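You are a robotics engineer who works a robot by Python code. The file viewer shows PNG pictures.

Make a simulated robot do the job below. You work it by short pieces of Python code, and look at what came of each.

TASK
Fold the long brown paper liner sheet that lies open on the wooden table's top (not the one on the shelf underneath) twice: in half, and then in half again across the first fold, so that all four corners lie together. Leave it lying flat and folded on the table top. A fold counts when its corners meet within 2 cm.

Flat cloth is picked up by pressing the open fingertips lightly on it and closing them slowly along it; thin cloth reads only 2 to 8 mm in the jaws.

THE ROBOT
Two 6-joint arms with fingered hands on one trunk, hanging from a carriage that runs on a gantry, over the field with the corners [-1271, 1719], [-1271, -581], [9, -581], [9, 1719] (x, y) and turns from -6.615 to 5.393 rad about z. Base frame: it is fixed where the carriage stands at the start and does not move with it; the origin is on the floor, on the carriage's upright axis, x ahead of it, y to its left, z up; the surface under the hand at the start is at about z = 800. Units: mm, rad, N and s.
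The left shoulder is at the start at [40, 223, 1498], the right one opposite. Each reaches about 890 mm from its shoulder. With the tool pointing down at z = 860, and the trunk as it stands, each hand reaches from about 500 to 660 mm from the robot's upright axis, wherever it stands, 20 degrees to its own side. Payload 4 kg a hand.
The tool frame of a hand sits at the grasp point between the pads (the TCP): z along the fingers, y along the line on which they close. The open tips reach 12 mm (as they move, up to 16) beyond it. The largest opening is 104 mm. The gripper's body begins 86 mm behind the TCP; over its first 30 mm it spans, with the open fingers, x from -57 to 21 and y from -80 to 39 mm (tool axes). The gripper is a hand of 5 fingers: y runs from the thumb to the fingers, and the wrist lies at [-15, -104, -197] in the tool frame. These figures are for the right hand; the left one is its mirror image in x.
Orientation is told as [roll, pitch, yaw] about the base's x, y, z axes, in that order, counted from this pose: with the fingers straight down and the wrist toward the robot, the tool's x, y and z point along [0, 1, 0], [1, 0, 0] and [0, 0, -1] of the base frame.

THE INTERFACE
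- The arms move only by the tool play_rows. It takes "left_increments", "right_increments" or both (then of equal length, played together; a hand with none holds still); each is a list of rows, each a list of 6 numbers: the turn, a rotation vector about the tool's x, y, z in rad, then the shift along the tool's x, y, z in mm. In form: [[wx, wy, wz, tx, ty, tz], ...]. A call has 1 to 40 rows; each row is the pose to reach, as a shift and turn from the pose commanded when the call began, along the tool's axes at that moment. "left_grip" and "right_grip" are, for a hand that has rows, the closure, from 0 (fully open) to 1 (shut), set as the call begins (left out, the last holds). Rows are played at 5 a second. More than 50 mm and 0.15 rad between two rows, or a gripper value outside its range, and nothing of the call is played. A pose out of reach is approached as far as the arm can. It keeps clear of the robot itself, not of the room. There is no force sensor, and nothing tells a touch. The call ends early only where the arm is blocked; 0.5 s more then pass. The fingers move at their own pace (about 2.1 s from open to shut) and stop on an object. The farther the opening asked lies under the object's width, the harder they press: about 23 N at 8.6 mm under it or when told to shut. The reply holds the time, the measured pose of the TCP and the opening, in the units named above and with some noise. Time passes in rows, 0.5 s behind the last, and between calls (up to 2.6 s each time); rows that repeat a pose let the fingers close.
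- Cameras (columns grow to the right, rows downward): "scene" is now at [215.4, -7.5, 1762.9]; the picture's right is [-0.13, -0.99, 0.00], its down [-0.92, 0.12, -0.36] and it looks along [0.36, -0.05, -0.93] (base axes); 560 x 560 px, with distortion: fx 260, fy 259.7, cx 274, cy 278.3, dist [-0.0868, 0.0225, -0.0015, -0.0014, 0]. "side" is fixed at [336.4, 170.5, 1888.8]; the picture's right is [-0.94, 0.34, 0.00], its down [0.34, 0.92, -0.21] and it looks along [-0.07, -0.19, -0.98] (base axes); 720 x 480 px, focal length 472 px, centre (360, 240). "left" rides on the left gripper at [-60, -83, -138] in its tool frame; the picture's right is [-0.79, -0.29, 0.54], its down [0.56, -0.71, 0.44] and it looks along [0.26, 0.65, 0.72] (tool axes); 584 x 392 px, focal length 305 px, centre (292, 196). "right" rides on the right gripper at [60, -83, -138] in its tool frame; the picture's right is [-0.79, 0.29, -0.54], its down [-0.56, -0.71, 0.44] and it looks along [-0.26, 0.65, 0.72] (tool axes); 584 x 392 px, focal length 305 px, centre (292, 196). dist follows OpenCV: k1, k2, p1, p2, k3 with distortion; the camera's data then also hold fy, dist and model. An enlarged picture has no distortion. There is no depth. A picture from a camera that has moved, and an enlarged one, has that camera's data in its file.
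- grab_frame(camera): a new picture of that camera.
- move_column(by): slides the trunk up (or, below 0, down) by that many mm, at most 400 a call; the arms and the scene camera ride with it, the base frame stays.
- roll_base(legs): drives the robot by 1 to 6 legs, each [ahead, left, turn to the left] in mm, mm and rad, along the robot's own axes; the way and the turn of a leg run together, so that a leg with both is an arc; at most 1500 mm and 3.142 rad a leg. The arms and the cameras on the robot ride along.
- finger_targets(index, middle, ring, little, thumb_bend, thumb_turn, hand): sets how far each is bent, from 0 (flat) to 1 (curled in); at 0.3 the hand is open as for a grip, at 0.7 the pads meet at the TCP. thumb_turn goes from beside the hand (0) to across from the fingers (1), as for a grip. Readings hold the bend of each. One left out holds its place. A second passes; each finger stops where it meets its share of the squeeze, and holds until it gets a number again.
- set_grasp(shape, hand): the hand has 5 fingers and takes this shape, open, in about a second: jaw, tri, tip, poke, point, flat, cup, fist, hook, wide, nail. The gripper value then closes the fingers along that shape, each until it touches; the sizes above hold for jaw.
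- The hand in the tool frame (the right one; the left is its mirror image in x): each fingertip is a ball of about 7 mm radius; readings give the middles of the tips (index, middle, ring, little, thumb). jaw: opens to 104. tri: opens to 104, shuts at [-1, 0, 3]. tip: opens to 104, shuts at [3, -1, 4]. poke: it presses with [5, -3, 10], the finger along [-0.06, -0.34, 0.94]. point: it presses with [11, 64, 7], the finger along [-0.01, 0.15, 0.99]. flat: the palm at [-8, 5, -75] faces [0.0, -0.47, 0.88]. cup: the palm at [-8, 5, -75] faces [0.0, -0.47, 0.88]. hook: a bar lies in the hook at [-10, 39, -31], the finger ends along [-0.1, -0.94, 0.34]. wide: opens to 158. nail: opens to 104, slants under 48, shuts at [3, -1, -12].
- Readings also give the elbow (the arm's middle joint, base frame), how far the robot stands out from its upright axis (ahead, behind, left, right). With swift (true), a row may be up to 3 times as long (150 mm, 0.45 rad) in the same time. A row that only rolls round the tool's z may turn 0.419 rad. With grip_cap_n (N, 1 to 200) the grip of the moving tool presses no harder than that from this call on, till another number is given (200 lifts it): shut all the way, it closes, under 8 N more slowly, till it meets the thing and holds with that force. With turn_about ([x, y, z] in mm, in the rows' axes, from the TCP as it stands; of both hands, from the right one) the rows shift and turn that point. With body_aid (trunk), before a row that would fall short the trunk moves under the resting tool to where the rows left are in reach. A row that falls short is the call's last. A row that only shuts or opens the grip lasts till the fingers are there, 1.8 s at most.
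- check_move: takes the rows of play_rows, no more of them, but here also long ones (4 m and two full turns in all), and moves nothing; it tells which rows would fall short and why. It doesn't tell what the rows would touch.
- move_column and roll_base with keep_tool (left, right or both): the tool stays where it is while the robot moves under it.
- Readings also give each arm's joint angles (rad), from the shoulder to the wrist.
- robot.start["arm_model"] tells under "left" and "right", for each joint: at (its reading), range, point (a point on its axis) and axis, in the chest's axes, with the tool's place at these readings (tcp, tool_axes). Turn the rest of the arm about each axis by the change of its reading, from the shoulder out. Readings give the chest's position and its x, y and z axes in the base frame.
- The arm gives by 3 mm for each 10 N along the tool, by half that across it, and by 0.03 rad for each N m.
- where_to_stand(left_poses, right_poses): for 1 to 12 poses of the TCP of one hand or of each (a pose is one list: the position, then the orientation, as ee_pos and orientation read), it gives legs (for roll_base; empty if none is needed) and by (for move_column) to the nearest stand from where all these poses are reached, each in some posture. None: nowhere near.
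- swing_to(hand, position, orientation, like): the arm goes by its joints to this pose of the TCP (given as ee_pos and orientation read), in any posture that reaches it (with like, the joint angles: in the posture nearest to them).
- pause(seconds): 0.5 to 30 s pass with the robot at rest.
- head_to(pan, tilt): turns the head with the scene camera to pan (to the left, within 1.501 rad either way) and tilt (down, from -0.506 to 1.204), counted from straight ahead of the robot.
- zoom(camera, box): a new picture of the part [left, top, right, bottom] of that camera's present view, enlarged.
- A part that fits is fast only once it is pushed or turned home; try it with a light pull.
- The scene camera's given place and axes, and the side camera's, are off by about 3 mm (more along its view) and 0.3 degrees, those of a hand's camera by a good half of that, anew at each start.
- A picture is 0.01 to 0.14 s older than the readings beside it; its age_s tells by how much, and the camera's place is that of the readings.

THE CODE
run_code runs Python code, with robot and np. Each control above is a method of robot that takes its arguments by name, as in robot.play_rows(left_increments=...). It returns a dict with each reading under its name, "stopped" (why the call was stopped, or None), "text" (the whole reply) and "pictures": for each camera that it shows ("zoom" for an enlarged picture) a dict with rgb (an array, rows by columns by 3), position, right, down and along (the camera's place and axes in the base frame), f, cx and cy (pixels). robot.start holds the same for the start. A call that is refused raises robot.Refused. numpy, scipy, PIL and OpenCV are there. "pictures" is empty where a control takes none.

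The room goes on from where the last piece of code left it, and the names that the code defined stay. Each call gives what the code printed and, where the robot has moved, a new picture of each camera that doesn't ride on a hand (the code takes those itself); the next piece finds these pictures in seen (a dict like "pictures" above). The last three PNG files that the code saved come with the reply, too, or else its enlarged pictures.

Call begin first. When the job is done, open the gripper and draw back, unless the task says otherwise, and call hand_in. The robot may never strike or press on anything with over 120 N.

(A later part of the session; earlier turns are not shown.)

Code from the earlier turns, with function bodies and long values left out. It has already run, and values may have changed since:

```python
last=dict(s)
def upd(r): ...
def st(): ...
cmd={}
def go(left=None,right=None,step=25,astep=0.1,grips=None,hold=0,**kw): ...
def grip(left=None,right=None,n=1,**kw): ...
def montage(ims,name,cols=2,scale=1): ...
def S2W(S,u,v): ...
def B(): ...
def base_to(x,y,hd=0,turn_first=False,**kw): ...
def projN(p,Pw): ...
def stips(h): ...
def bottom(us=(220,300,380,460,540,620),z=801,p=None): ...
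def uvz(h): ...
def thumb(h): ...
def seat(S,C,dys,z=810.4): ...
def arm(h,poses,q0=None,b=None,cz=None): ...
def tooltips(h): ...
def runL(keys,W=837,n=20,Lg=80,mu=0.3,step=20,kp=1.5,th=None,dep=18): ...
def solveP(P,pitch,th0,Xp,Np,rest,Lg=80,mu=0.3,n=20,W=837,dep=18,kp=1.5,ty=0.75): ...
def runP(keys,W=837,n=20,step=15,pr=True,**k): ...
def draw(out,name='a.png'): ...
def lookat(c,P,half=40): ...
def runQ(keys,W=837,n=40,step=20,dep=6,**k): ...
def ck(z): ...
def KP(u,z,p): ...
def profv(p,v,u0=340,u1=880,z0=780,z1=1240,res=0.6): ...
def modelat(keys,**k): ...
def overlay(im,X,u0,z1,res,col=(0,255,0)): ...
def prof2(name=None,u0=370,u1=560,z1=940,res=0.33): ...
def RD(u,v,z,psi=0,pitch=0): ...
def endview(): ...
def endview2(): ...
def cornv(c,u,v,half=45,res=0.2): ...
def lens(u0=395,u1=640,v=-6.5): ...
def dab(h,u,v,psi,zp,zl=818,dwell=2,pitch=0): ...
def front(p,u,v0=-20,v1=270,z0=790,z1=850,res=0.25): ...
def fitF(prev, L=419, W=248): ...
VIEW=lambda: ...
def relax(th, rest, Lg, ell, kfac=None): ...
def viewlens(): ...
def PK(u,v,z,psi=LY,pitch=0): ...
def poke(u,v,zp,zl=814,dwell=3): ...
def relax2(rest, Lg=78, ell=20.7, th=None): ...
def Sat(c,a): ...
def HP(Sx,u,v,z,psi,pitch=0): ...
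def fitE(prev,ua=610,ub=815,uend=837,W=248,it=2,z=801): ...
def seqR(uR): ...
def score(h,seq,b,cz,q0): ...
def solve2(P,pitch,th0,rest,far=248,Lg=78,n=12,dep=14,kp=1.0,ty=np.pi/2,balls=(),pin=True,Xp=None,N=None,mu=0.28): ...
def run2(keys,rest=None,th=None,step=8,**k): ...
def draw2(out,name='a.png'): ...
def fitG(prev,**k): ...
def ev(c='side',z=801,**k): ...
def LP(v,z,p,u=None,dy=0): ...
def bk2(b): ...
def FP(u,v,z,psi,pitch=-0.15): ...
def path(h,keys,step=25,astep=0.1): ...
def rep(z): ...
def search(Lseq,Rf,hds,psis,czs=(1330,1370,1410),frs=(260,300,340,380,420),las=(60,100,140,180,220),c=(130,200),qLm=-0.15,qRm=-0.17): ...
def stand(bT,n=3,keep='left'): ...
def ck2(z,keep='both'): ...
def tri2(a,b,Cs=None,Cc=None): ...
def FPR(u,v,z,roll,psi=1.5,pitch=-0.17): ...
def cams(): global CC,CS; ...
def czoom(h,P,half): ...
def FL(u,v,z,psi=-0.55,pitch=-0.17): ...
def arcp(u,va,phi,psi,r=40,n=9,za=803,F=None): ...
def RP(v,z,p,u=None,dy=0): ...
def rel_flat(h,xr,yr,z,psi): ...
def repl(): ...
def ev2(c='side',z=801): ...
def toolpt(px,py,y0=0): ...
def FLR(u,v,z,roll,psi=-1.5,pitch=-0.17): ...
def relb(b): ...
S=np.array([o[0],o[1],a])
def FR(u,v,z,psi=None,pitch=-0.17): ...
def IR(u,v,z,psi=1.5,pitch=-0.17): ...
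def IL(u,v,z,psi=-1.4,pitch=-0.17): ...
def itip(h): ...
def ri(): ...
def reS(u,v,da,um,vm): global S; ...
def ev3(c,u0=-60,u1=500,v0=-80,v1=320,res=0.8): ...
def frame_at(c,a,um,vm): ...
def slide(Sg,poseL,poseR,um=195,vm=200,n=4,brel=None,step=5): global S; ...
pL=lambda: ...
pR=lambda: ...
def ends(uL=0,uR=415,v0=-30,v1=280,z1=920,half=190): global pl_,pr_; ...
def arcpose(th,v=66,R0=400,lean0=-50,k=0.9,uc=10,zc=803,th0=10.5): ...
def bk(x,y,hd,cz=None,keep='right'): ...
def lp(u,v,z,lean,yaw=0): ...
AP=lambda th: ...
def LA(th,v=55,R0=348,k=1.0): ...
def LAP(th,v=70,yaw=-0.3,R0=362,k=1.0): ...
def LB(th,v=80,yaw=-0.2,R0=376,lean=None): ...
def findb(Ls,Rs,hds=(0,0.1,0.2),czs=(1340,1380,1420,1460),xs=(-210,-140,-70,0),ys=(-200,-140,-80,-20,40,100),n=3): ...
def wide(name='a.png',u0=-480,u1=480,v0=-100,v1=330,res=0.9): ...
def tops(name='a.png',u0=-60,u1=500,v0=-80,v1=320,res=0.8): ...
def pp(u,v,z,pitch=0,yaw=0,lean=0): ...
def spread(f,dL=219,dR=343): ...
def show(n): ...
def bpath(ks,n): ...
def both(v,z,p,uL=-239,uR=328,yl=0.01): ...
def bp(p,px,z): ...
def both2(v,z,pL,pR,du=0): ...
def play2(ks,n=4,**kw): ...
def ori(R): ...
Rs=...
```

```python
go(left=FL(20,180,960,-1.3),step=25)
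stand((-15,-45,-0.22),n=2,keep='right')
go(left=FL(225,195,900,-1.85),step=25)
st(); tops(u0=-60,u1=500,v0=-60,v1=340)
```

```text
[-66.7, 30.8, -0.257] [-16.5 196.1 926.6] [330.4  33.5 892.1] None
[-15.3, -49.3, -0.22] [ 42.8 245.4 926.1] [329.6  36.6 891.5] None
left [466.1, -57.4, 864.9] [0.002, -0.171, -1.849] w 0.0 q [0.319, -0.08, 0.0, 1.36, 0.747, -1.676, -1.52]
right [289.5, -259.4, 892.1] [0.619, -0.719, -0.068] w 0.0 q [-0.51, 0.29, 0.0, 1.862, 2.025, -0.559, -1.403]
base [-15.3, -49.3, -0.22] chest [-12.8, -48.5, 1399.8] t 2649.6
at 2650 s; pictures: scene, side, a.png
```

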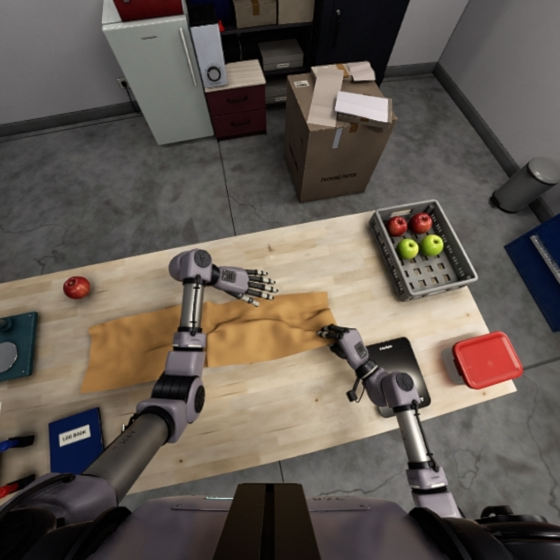

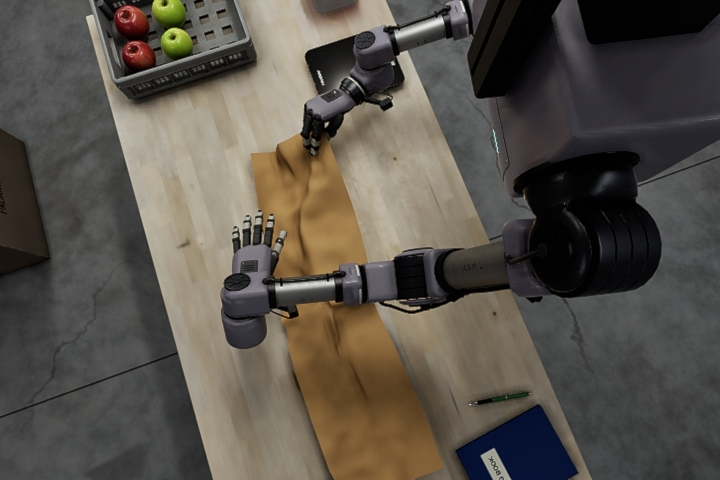

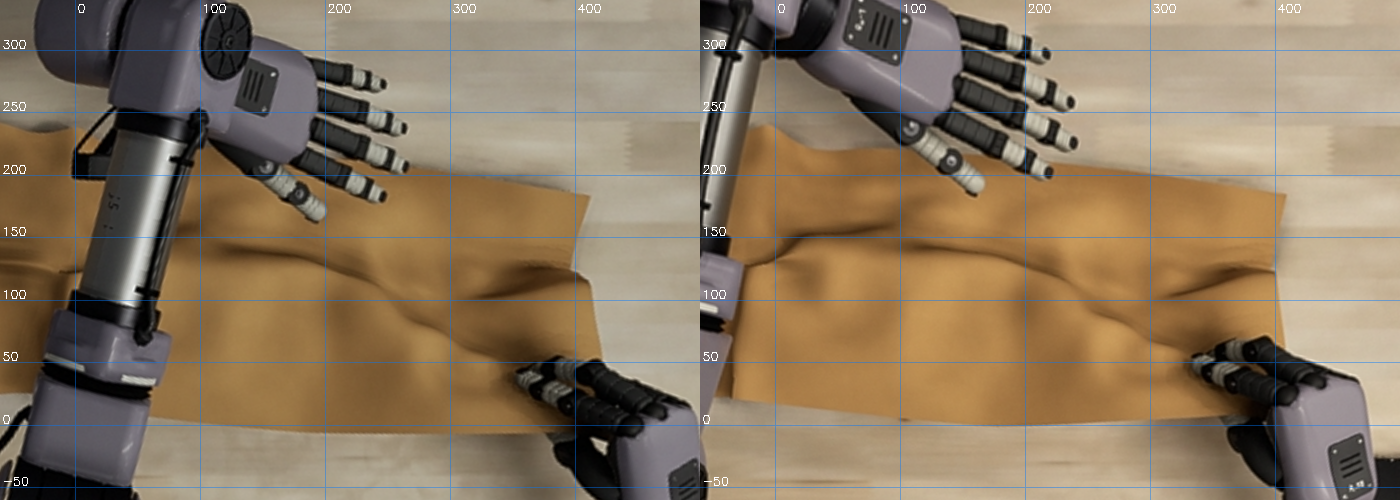

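```python
go(left=FL(235,160,880,-1.85),step=20)
go(left=FL(235,158,835,-1.85),step=12)
go(left=FL(235,158,799,-1.85),step=7,hold=1); repl()
go(right=pp(336,65,905,-0.3,-0.1,0.62),step=6,astep=0.05)
go(right=pp(345,100,905,0.15,-0.1,0.62),step=6,astep=0.05); repl()
st(); wide(u0=-480,u1=480,v0=-100,v1=330)
```

```text
2.2 [[222.0, 136.0, 808.0], [238.0, 157.0, 806.0], [235.0, 183.0, 808.0], [218.0, 214.0, 815.0], [173.0, 122.0, 822.0]] [0.0, 0.0, 0.0, 0.0, 0.32, 0.0] [0.003, -0.184, -1.844]
2.2 [[219.0, 136.0, 808.0], [237.0, 157.0, 806.0], [235.0, 183.0, 808.0], [218.0, 214.0, 815.0], [172.0, 124.0, 823.0]] [0.0, 0.0, 0.0, 0.0, 0.7, 0.0] [0.005, -0.188, -1.849]
left [427.4, -67.6, 766.1] [0.005, -0.188, -1.849] w 0.0 q [0.295, -0.094, 0.0, 1.066, 0.752, -1.436, -1.737]
right [352.8, -275.9, 905.8] [0.618, 0.153, -0.103] w 0.0 q [-0.124, 0.003, 0.0, 1.955, 0.565, -1.333, 0.147]
base [-15.3, -49.4, -0.22] chest [-12.6, -48.9, 1399.9] t 2660.4
at 2661 s; pictures: scene, side, a.png
```

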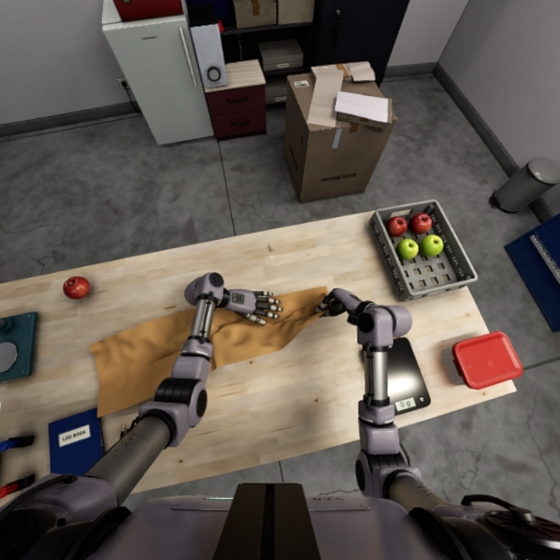

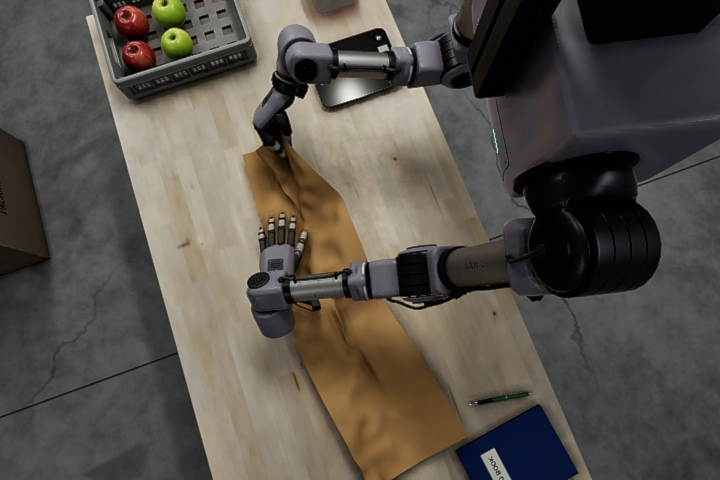

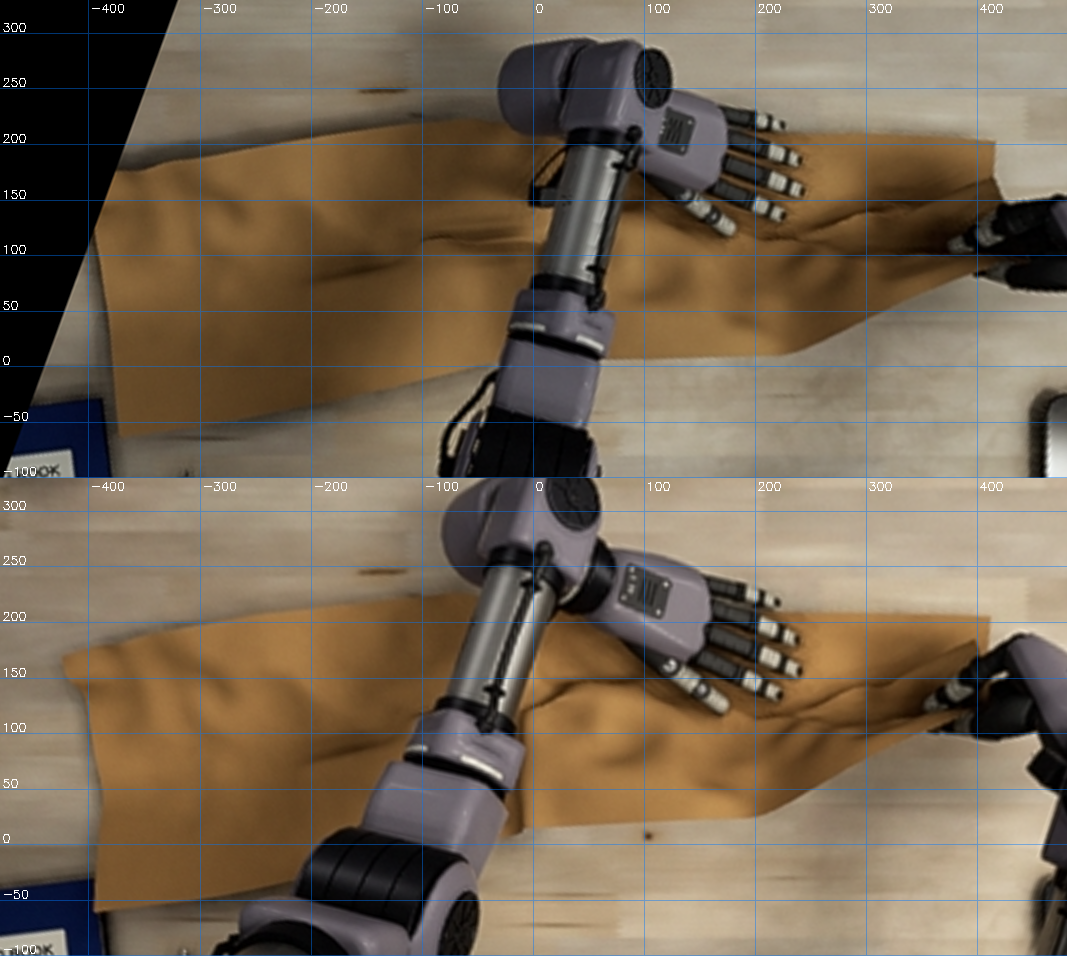

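```python
go(right=pp(338,60,900,-0.35,-0.05,0.62),step=7,astep=0.06)
go(right=pp(335,22,888,-0.75,-0.03,0.62),step=7,astep=0.06)
wide(u0=-480,u1=480,v0=-100,v1=330)
Rs=[pp(335,22,888,-0.75,-0.03,0.62),pp(335,70,890,-0.2,-0.03,0.62)]
for psi in (-1.8,):
    Ls=[FL(380,150,900,psi),FL(380,112,800,psi),FL(300,112,800,psi)]
    try: b=findb(Ls,Rs,hds=(-0.6,-0.45,-0.3,-0.15),czs=(1380,1420),xs=(-100,-50,0),ys=(-200,-160,-120,-80,-40,0),n=4)
    except Exception as e: print(e)
```

```text
(-0.06, -0.6, 1420, -50, 0, [0.0, 0.29, 0.28, -0.12, 1.04, 1080.71, -1.07], [0.0, 0.29, 0.22, -0.18, 1.46, 1075.01, -1.06])
(-0.06, -0.45, 1420, -50, -40, [0.0, 0.27, 0.22, -0.18, 0.97, 1085.46, -1.14], [0.0, 0.27, 0.25, -0.15, 1.6, 1076.1, -0.9])
(-0.07, -0.45, 1420, -100, -40, [0.0, 0.13, 0.28, -0.12, 0.64, 1104.24, -1.06], [0.0, 0.26, 0.21, -0.19, 1.49, 1074.73, -0.91])
(-0.08, -0.6, 1420, 0, 0, [0.0, 0.35, 0.2, -0.2, 1.2, 1075.94, -1.09], [0.0, 0.3, 0.27, -0.13, 1.56, 1074.97, -1.05])
at 2667 s; pictures: scene, side, a.png
```

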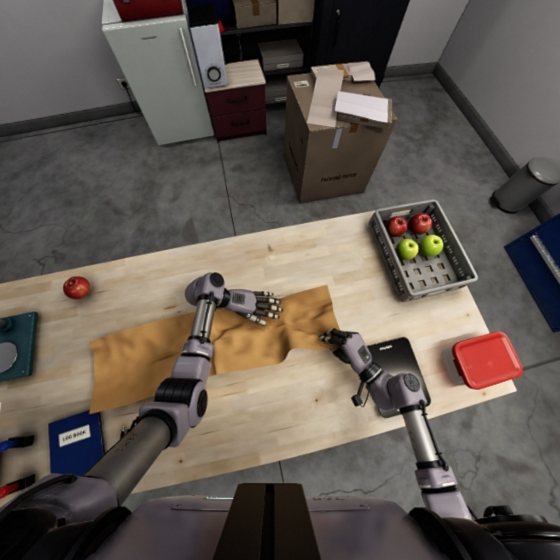

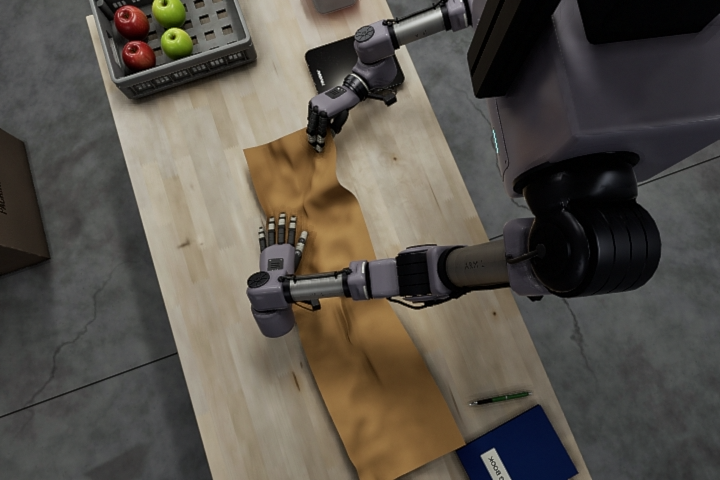

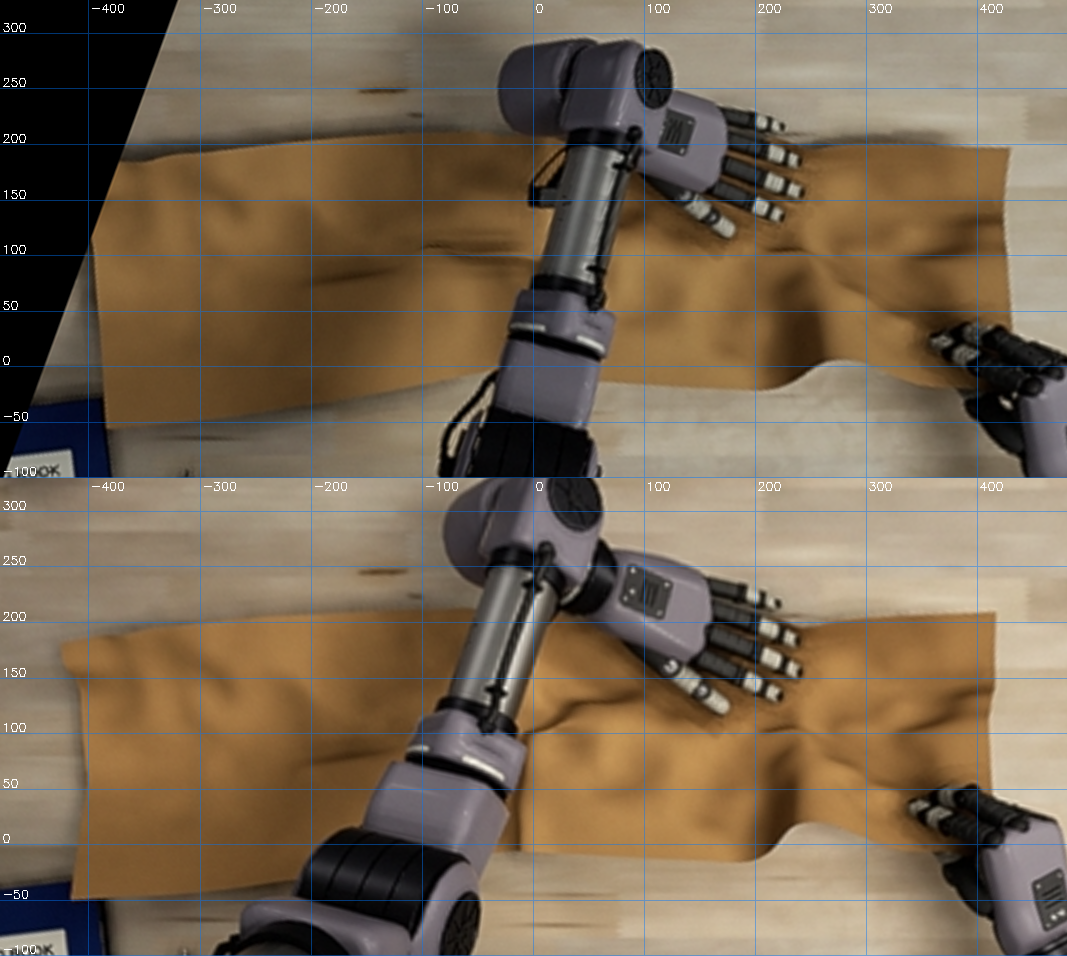

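```python
go(right=pp(345,24,888,-0.75,-0.03,0.62),step=5)
go(left=FL(235,162,830,-1.85),step=8)
go(left=FL(225,175,910,-1.85),step=25)
bk(-45,-15,-0.55,1410,'both')
go(left=FL(330,200,915,-1.8),step=25)
st(); tops(u0=-60,u1=500,v0=-60,v1=340)
```

```text
col None 1409.0 [132.4 193.6 872.8] [348.9  23.6 887.3]
[-44.7, -15.1, -0.552] None [348.9  23.6 887.3] [132.4 193.6 872.8]
left [465.5, -162.1, 880.7] [-0.007, -0.17, -1.801] w 96.1 q [0.295, 0.017, 0.0, 1.412, 0.792, -1.442, -1.248]
right [275.7, -278.8, 887.3] [0.619, -0.752, -0.042] w 0.0 q [-0.131, 0.091, 0.0, 1.548, 1.686, -0.993, -1.274]
base [-44.6, -15.1, -0.552] chest [-44.4, -14.4, 1409.0] t 2683.1
at 2683 s; pictures: scene, side, a.png
```

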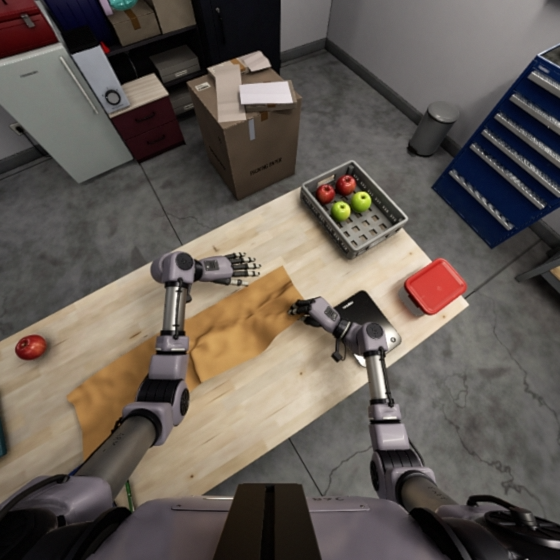

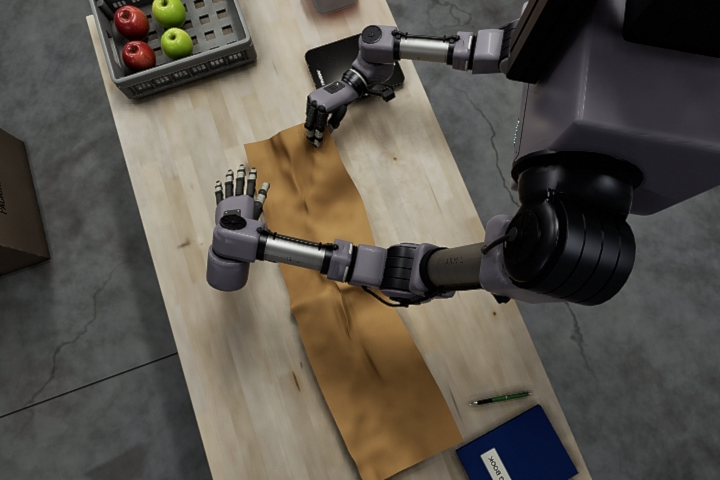

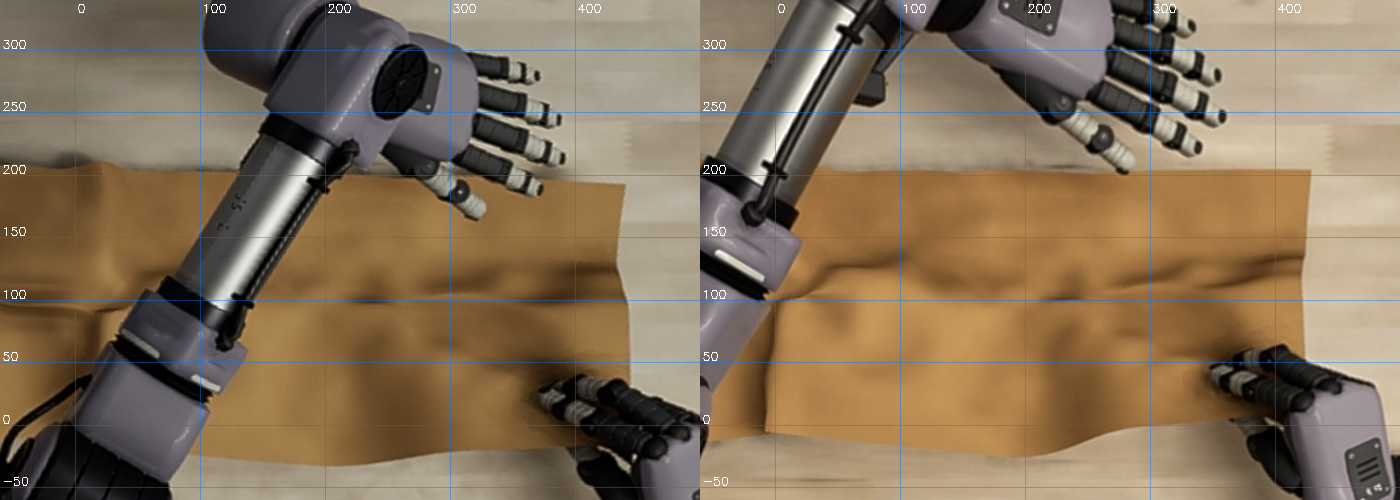

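```python
go(left=FL(375,118,890,-1.9),step=20)
go(left=FL(378,114,850,-1.9),step=10)
go(left=FL(378,110,799,-1.9),step=6,hold=1); repl(); print(last['left_joint angles'])
tops(u0=-60,u1=500,v0=-60,v1=340)
```

```text
1.2 [[362.0, 90.0, 808.0], [381.0, 110.0, 806.0], [379.0, 136.0, 806.0], [364.0, 168.0, 813.0], [313.0, 79.0, 820.0]] [0.0, 0.0, 0.0, 0.0, 0.32, 0.0] [-0.002, -0.183, -1.896]
[0.307, -0.127, 0.0, 1.005, 0.74, -1.185, -1.564]
at 2691 s; pictures: scene, side, a.png
```

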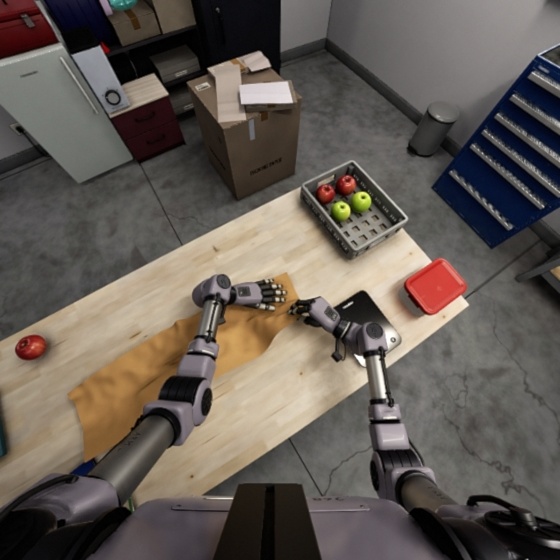

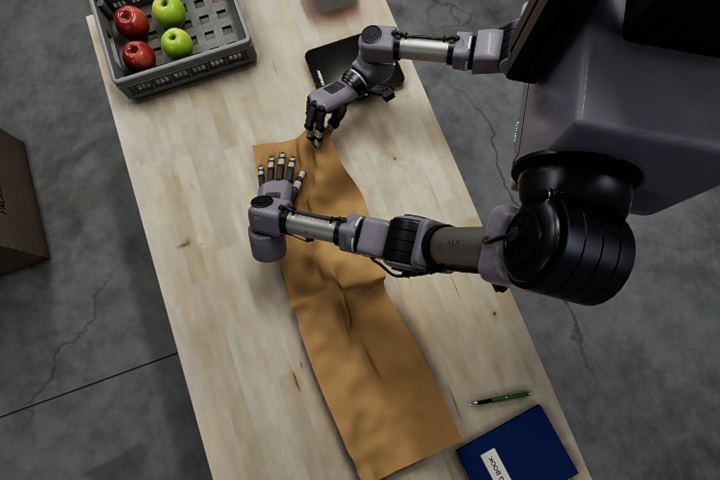

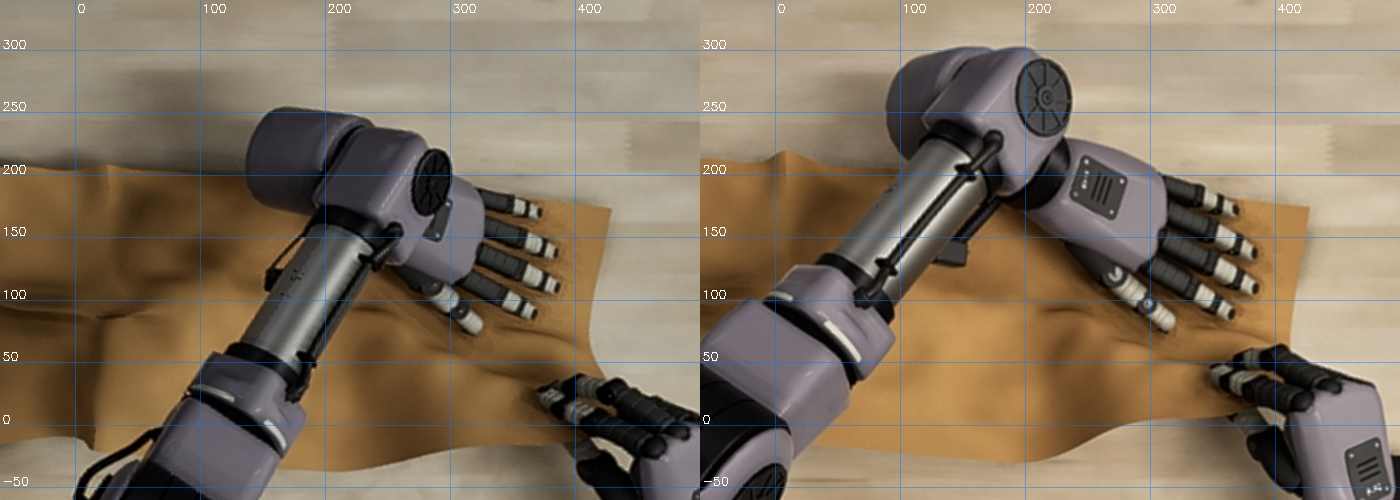

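```python
go(left=FL(378,108,828,-1.9),step=8)
go(left=FL(372,84,828,-1.95),step=8)
go(left=FL(372,82,799,-1.95),right=pp(349,32,887,-0.55,-0.08,0.62),step=6,hold=1); repl(); print(last['left_joint angles'])
tops(u0=-60,u1=500,v0=-60,v1=340)
print(np.round(arm('right',[pp(349,60,889,-0.2,-0.08,0.62),pp(349,85,885,0.15,-0.08,0.62)]),2))
```

```text
1.8 [[355.0, 65.0, 807.0], [375.0, 84.0, 807.0], [374.0, 110.0, 807.0], [361.0, 142.0, 814.0], [305.0, 57.0, 821.0]] [0.0, 0.0, 0.0, 0.0, 0.7, 0.01] [0.001, -0.183, -1.947]
[0.258, -0.148, 0.0, 1.073, 0.71, -1.23, -1.58]
[[ 0.    0.4   0.26 -0.01 -0.14  0.    1.67  0.79 -1.19 -0.48]
 [ 0.    0.44  0.16  0.19 -0.24  0.    1.48  0.46 -1.4  -0.22]]
at 2697 s; pictures: scene, side, a.png
```

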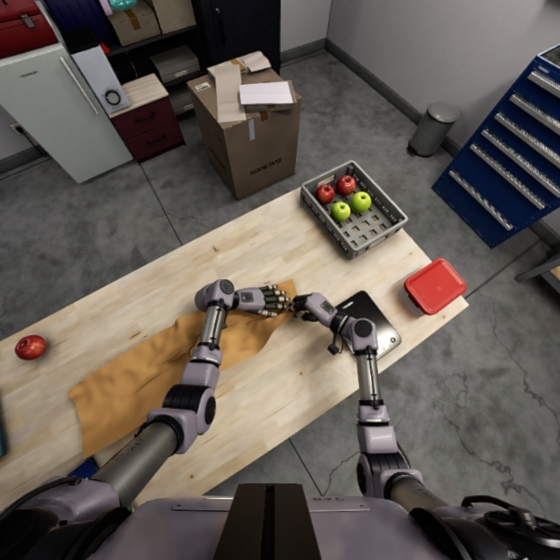

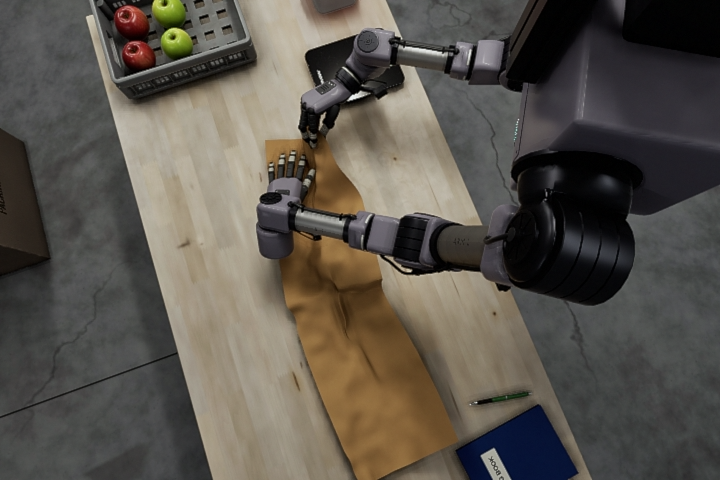

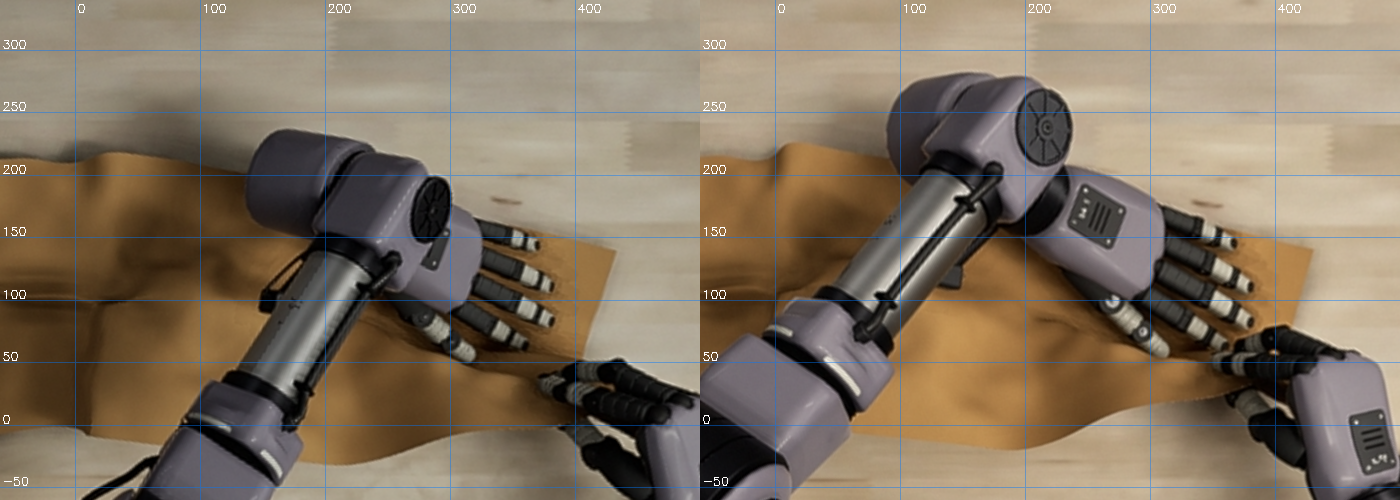

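```python
go(left=FL(360,110,850,-1.95),step=10)
go(left=FL(290,215,930,-1.85),step=25)
st(); wide(u0=-480,u1=480,v0=-100,v1=330)
pl_=czoom('left',np.r_[S2W(S,380,80),840],220); pr_=czoom('right',np.r_[S2W(S,250,30),840],290); montage([pl_,pr_],'b.png')
```

```text
left [487.5, -120.2, 894.3] [0.003, -0.169, -1.853] w 0.0 q [0.304, 0.134, 0.0, 1.433, 0.915, -1.504, -1.279]
right [284.5, -280.9, 887.8] [0.616, -0.549, -0.078] w 0.0 q [-0.14, 0.01, 0.0, 1.674, 1.311, -0.979, -0.915]
base [-44.6, -15.1, -0.552] chest [-44.5, -14.5, 1409.0] t 2701.0
at 2701 s; pictures: scene, side, a.png, b.png
```

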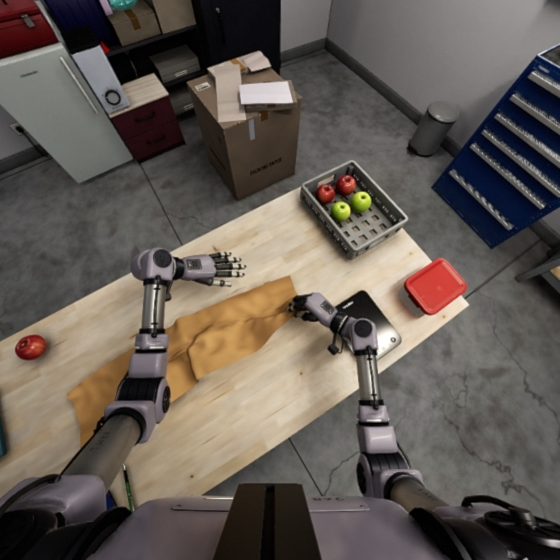

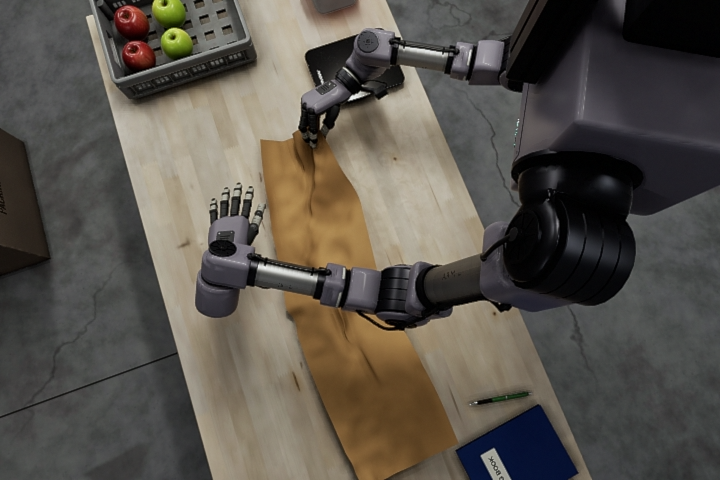

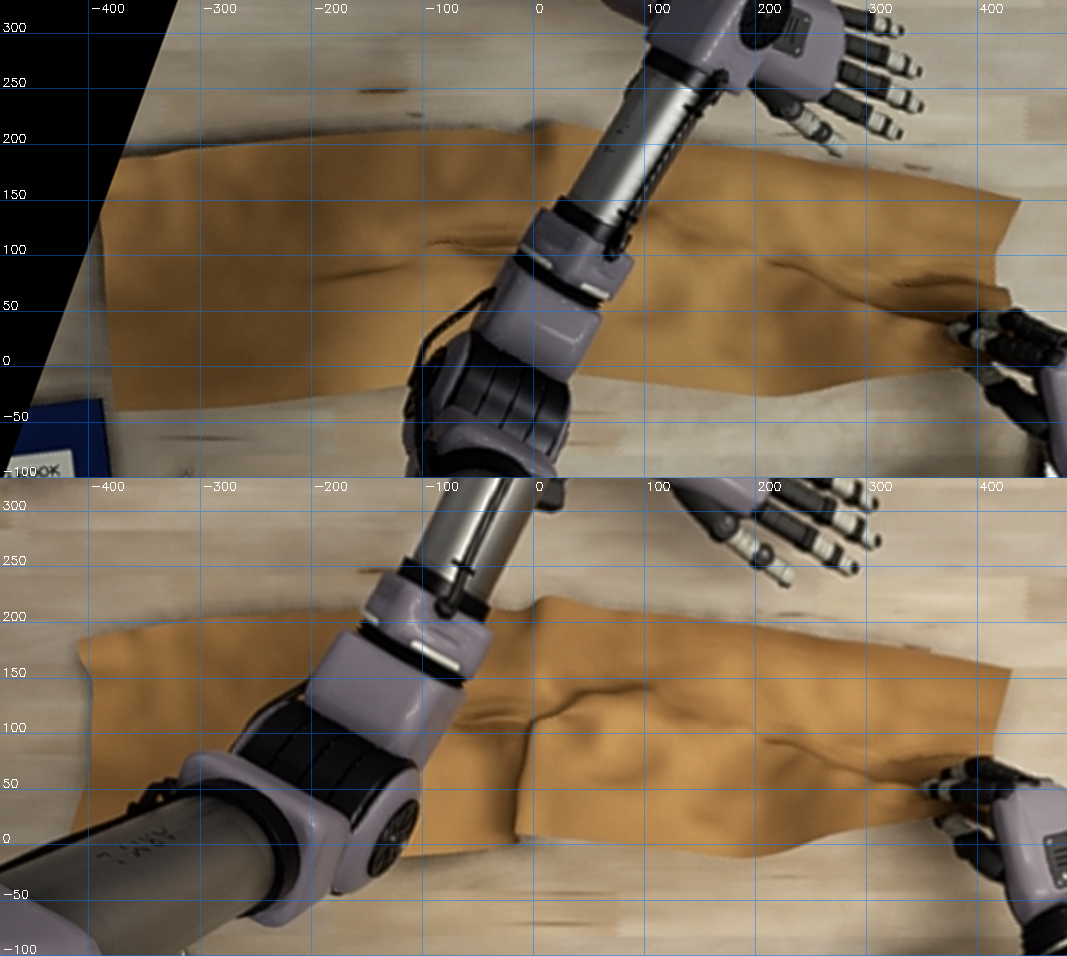

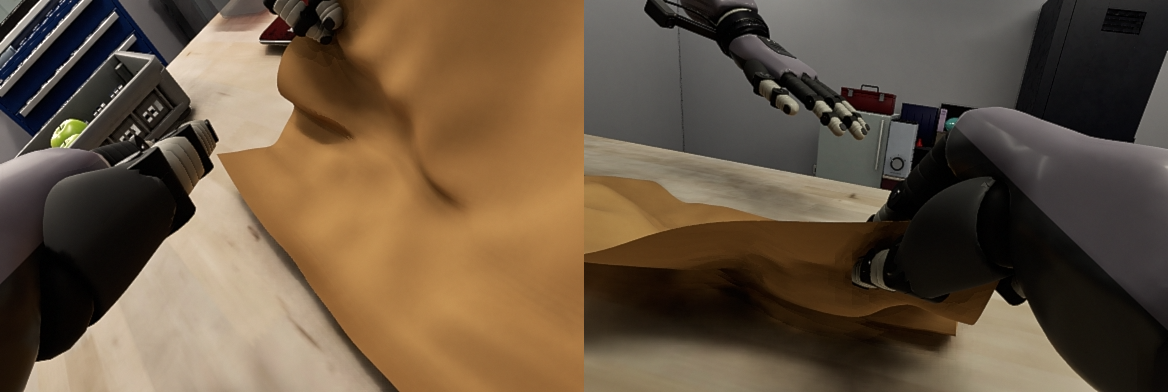

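```python
go(right=pp(349,28,884,-0.75,-0.1,0.62),step=6,astep=0.06)
grip(right=0.55,n=3)
P,R=cmd['right']
go(right=(P-R[:,2]*60,R),step=15)
P,R=cmd['right']
go(right=(P+np.array([0,-20,70]),R),step=20)
go(left=FL(250,260,1000,-1.5),step=25)
st(); wide(u0=-480,u1=480,v0=-100,v1=330)
pl_=czoom('left',np.r_[S2W(S,380,80),820],250); pr_=czoom('right',np.r_[S2W(S,250,80),810],290); montage([pl_,pr_],'b.png')
```

```text
left [496.5, -82.2, 966.0] [-0.003, -0.176, -1.495] w 0.0 q [0.134, 0.253, 0.0, 1.838, 0.876, -1.396, -0.801]
right [241.4, -330.3, 989.0] [0.62, -0.745, -0.094] w 46.8 q [-0.251, 0.311, 0.0, 1.955, 1.676, -0.845, -0.911]
base [-44.7, -15.1, -0.552] chest [-44.5, -14.5, 1409.0] t 2709.5
at 2709 s; pictures: scene, side, a.png, b.png
```

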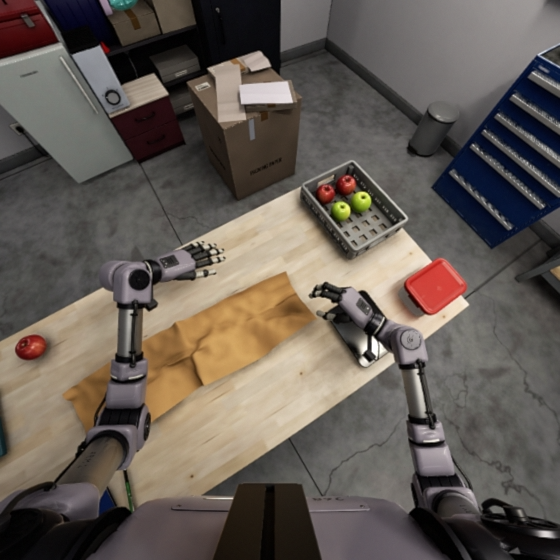

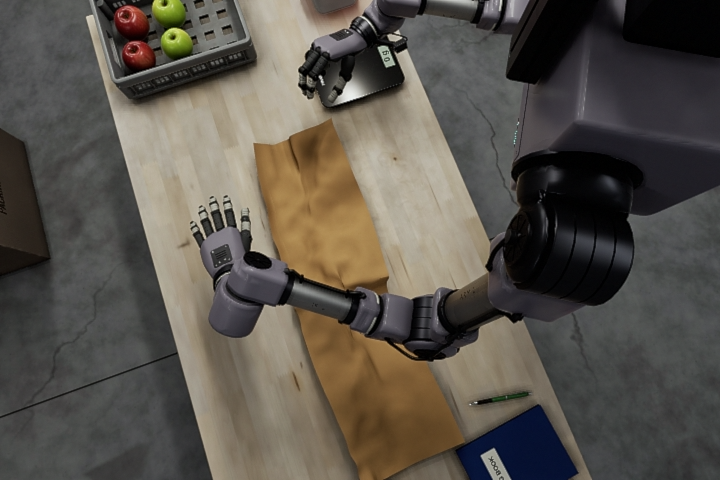

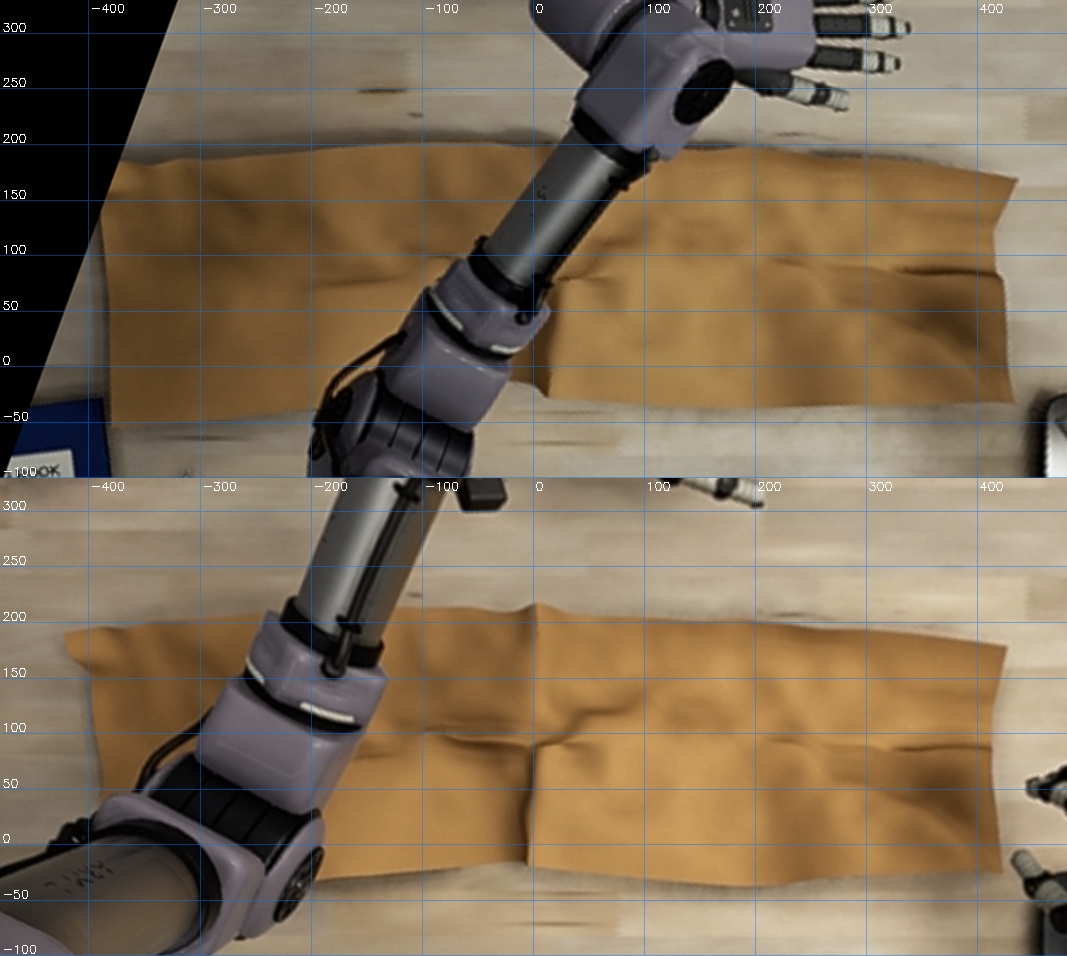

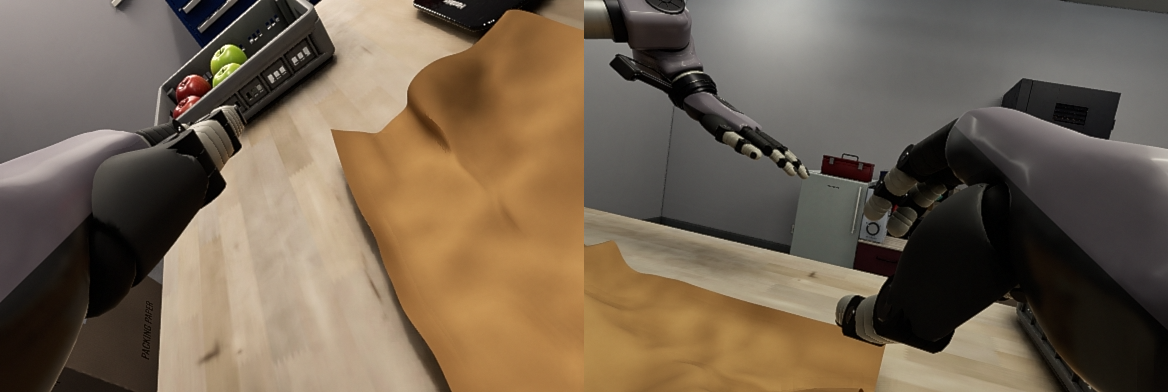

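```python
T=FR(380,20,960,0.5)
print(np.round(arm('right',[cmd['right'],T]),2))
go(right=(cmd['right'][0]+np.array([0,0,10]),T[1]),step=20,astep=0.1)
r=upd(robot.set_grasp(shape='flat',hand='right')); grip(right=0.4,grip_cap_n=200)
Ls=[FL(385,140,880,-1.6),FL(385,140,800,-1.6),FL(385,190,800,-1.6),FL(385,60,870,-1.6)]
for psi in (0.3,0.7):
    Rs=[FR(385,20,880,psi),FR(385,-20,800,psi),FR(385,70,800,psi)]
    try: b=findb(Ls,Rs,hds=(-0.6,-0.45,-0.3,-0.15),czs=(1370,1410),xs=(-150,-100,-50,0),ys=(-240,-200,-160,-120,-80,-40),n=4)
    except Exception as e: print(e)
```

```text
[[ 0.    0.26  0.55 -0.25  0.3   0.    1.96  1.67 -0.84 -0.91]
 [ 0.    0.33  0.39 -0.22  0.1   0.    2.12  0.77 -1.42 -0.94]]
(-0.16, -0.6, 1410, -50, -40, [0.0, 0.3, 0.12, -0.28, 1.1, 1070.2, -1.0], [0.0, 0.37, 0.24, -0.16, 1.51, 1069.09, -0.96])
(-0.19, -0.6, 1410, 0, -80, [0.0, 0.37, 0.09, -0.31, 1.37, 1065.73, -1.04], [0.0, 0.36, 0.21, -0.19, 1.66, 1078.28, -0.92])
(-0.2, -0.45, 1410, -50, -80, [0.0, 0.28, 0.08, -0.32, 1.02, 1074.36, -1.06], [0.0, 0.35, 0.25, -0.16, 1.63, 1073.93, -0.82])
(-0.21, -0.6, 1370, -50, -40, [0.0, 0.37, 0.08, -0.33, 1.3, 1030.23, -1.1], [0.0, 0.37, 0.21, -0.19, 1.67, 1031.53, -1.05])
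(-0.02, -0.45, 1410, -100, -120, [0.0, 0.19, 0.26, -0.14, 0.83, 1068.1, -1.07], [0.0, 0.39, 0.27, -0.13, 1.36, 1065.92, -1.13])
(-0.03, -0.6, 1370, -150, -40, [0.0, 0.17, 0.3, -0.1, 0.78, 1031.29, -1.03], [0.0, 0.29, 0.25, -0.15, 1.04, 1031.94, -1.21])
(-0.04, -0.6, 1410, -100, -80, [0.0, 0.24, 0.31, -0.09, 0.97, 1066.01, -1.02], [0.0, 0.33, 0.24, -0.16, 1.15, 1065.88, -1.18])
(-0.04, -0.45, 1370, -100, -120, [0.0, 0.3, 0.24, -0.16, 1.09, 1029.1, -1.18], [0.0, 0.39, 0.25, -0.15, 1.53, 1027.13, -1.23])
at 2718 s; pictures: scene, side
```

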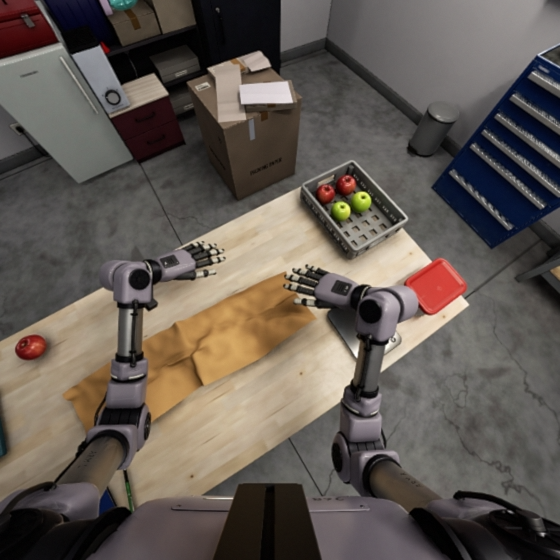

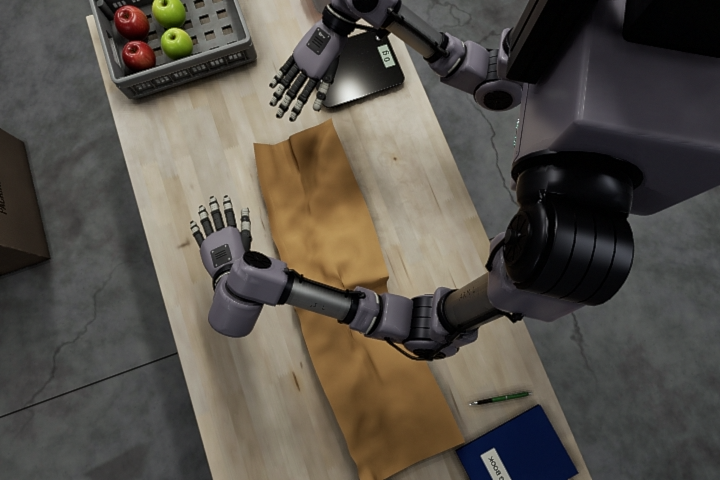

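```python
go(right=FR(430,20,990,0.8),step=25)
go(left=FL(200,200,980,-1.5),step=25)
base_to(-100,-120,-0.45,turn_first=True); print(B())
go(left=FL(375,150,900,-1.6),right=FR(375,5,900,0.75),step=25)
go(left=FL(380,142,845,-1.6),right=FR(380,5,850,0.75),step=15)
go(left=FL(380,140,799,-1.6),right=FR(380,0,803,0.75),step=7,hold=1); repl(); print(stips('right'))
tops(u0=100,u1=560,v0=-100,v1=260,res=0.66)
```

```text
[-96.9, -123.2, -0.452]
2.8 [[370.0, 118.0, 808.0], [382.0, 143.0, 807.0], [372.0, 167.0, 808.0], [349.0, 193.0, 815.0], [325.0, 94.0, 822.0]] [0.0, 0.0, 0.0, 0.0, 0.71, 0.01] [0.0, -0.178, -1.602]
[[367.0, -23.0, 810.0], [378.0, 2.0, 808.0], [403.0, 13.0, 810.0], [437.0, 12.0, 818.0], [378.0, -72.0, 824.0]]
at 2733 s; pictures: scene, side, a.png
```

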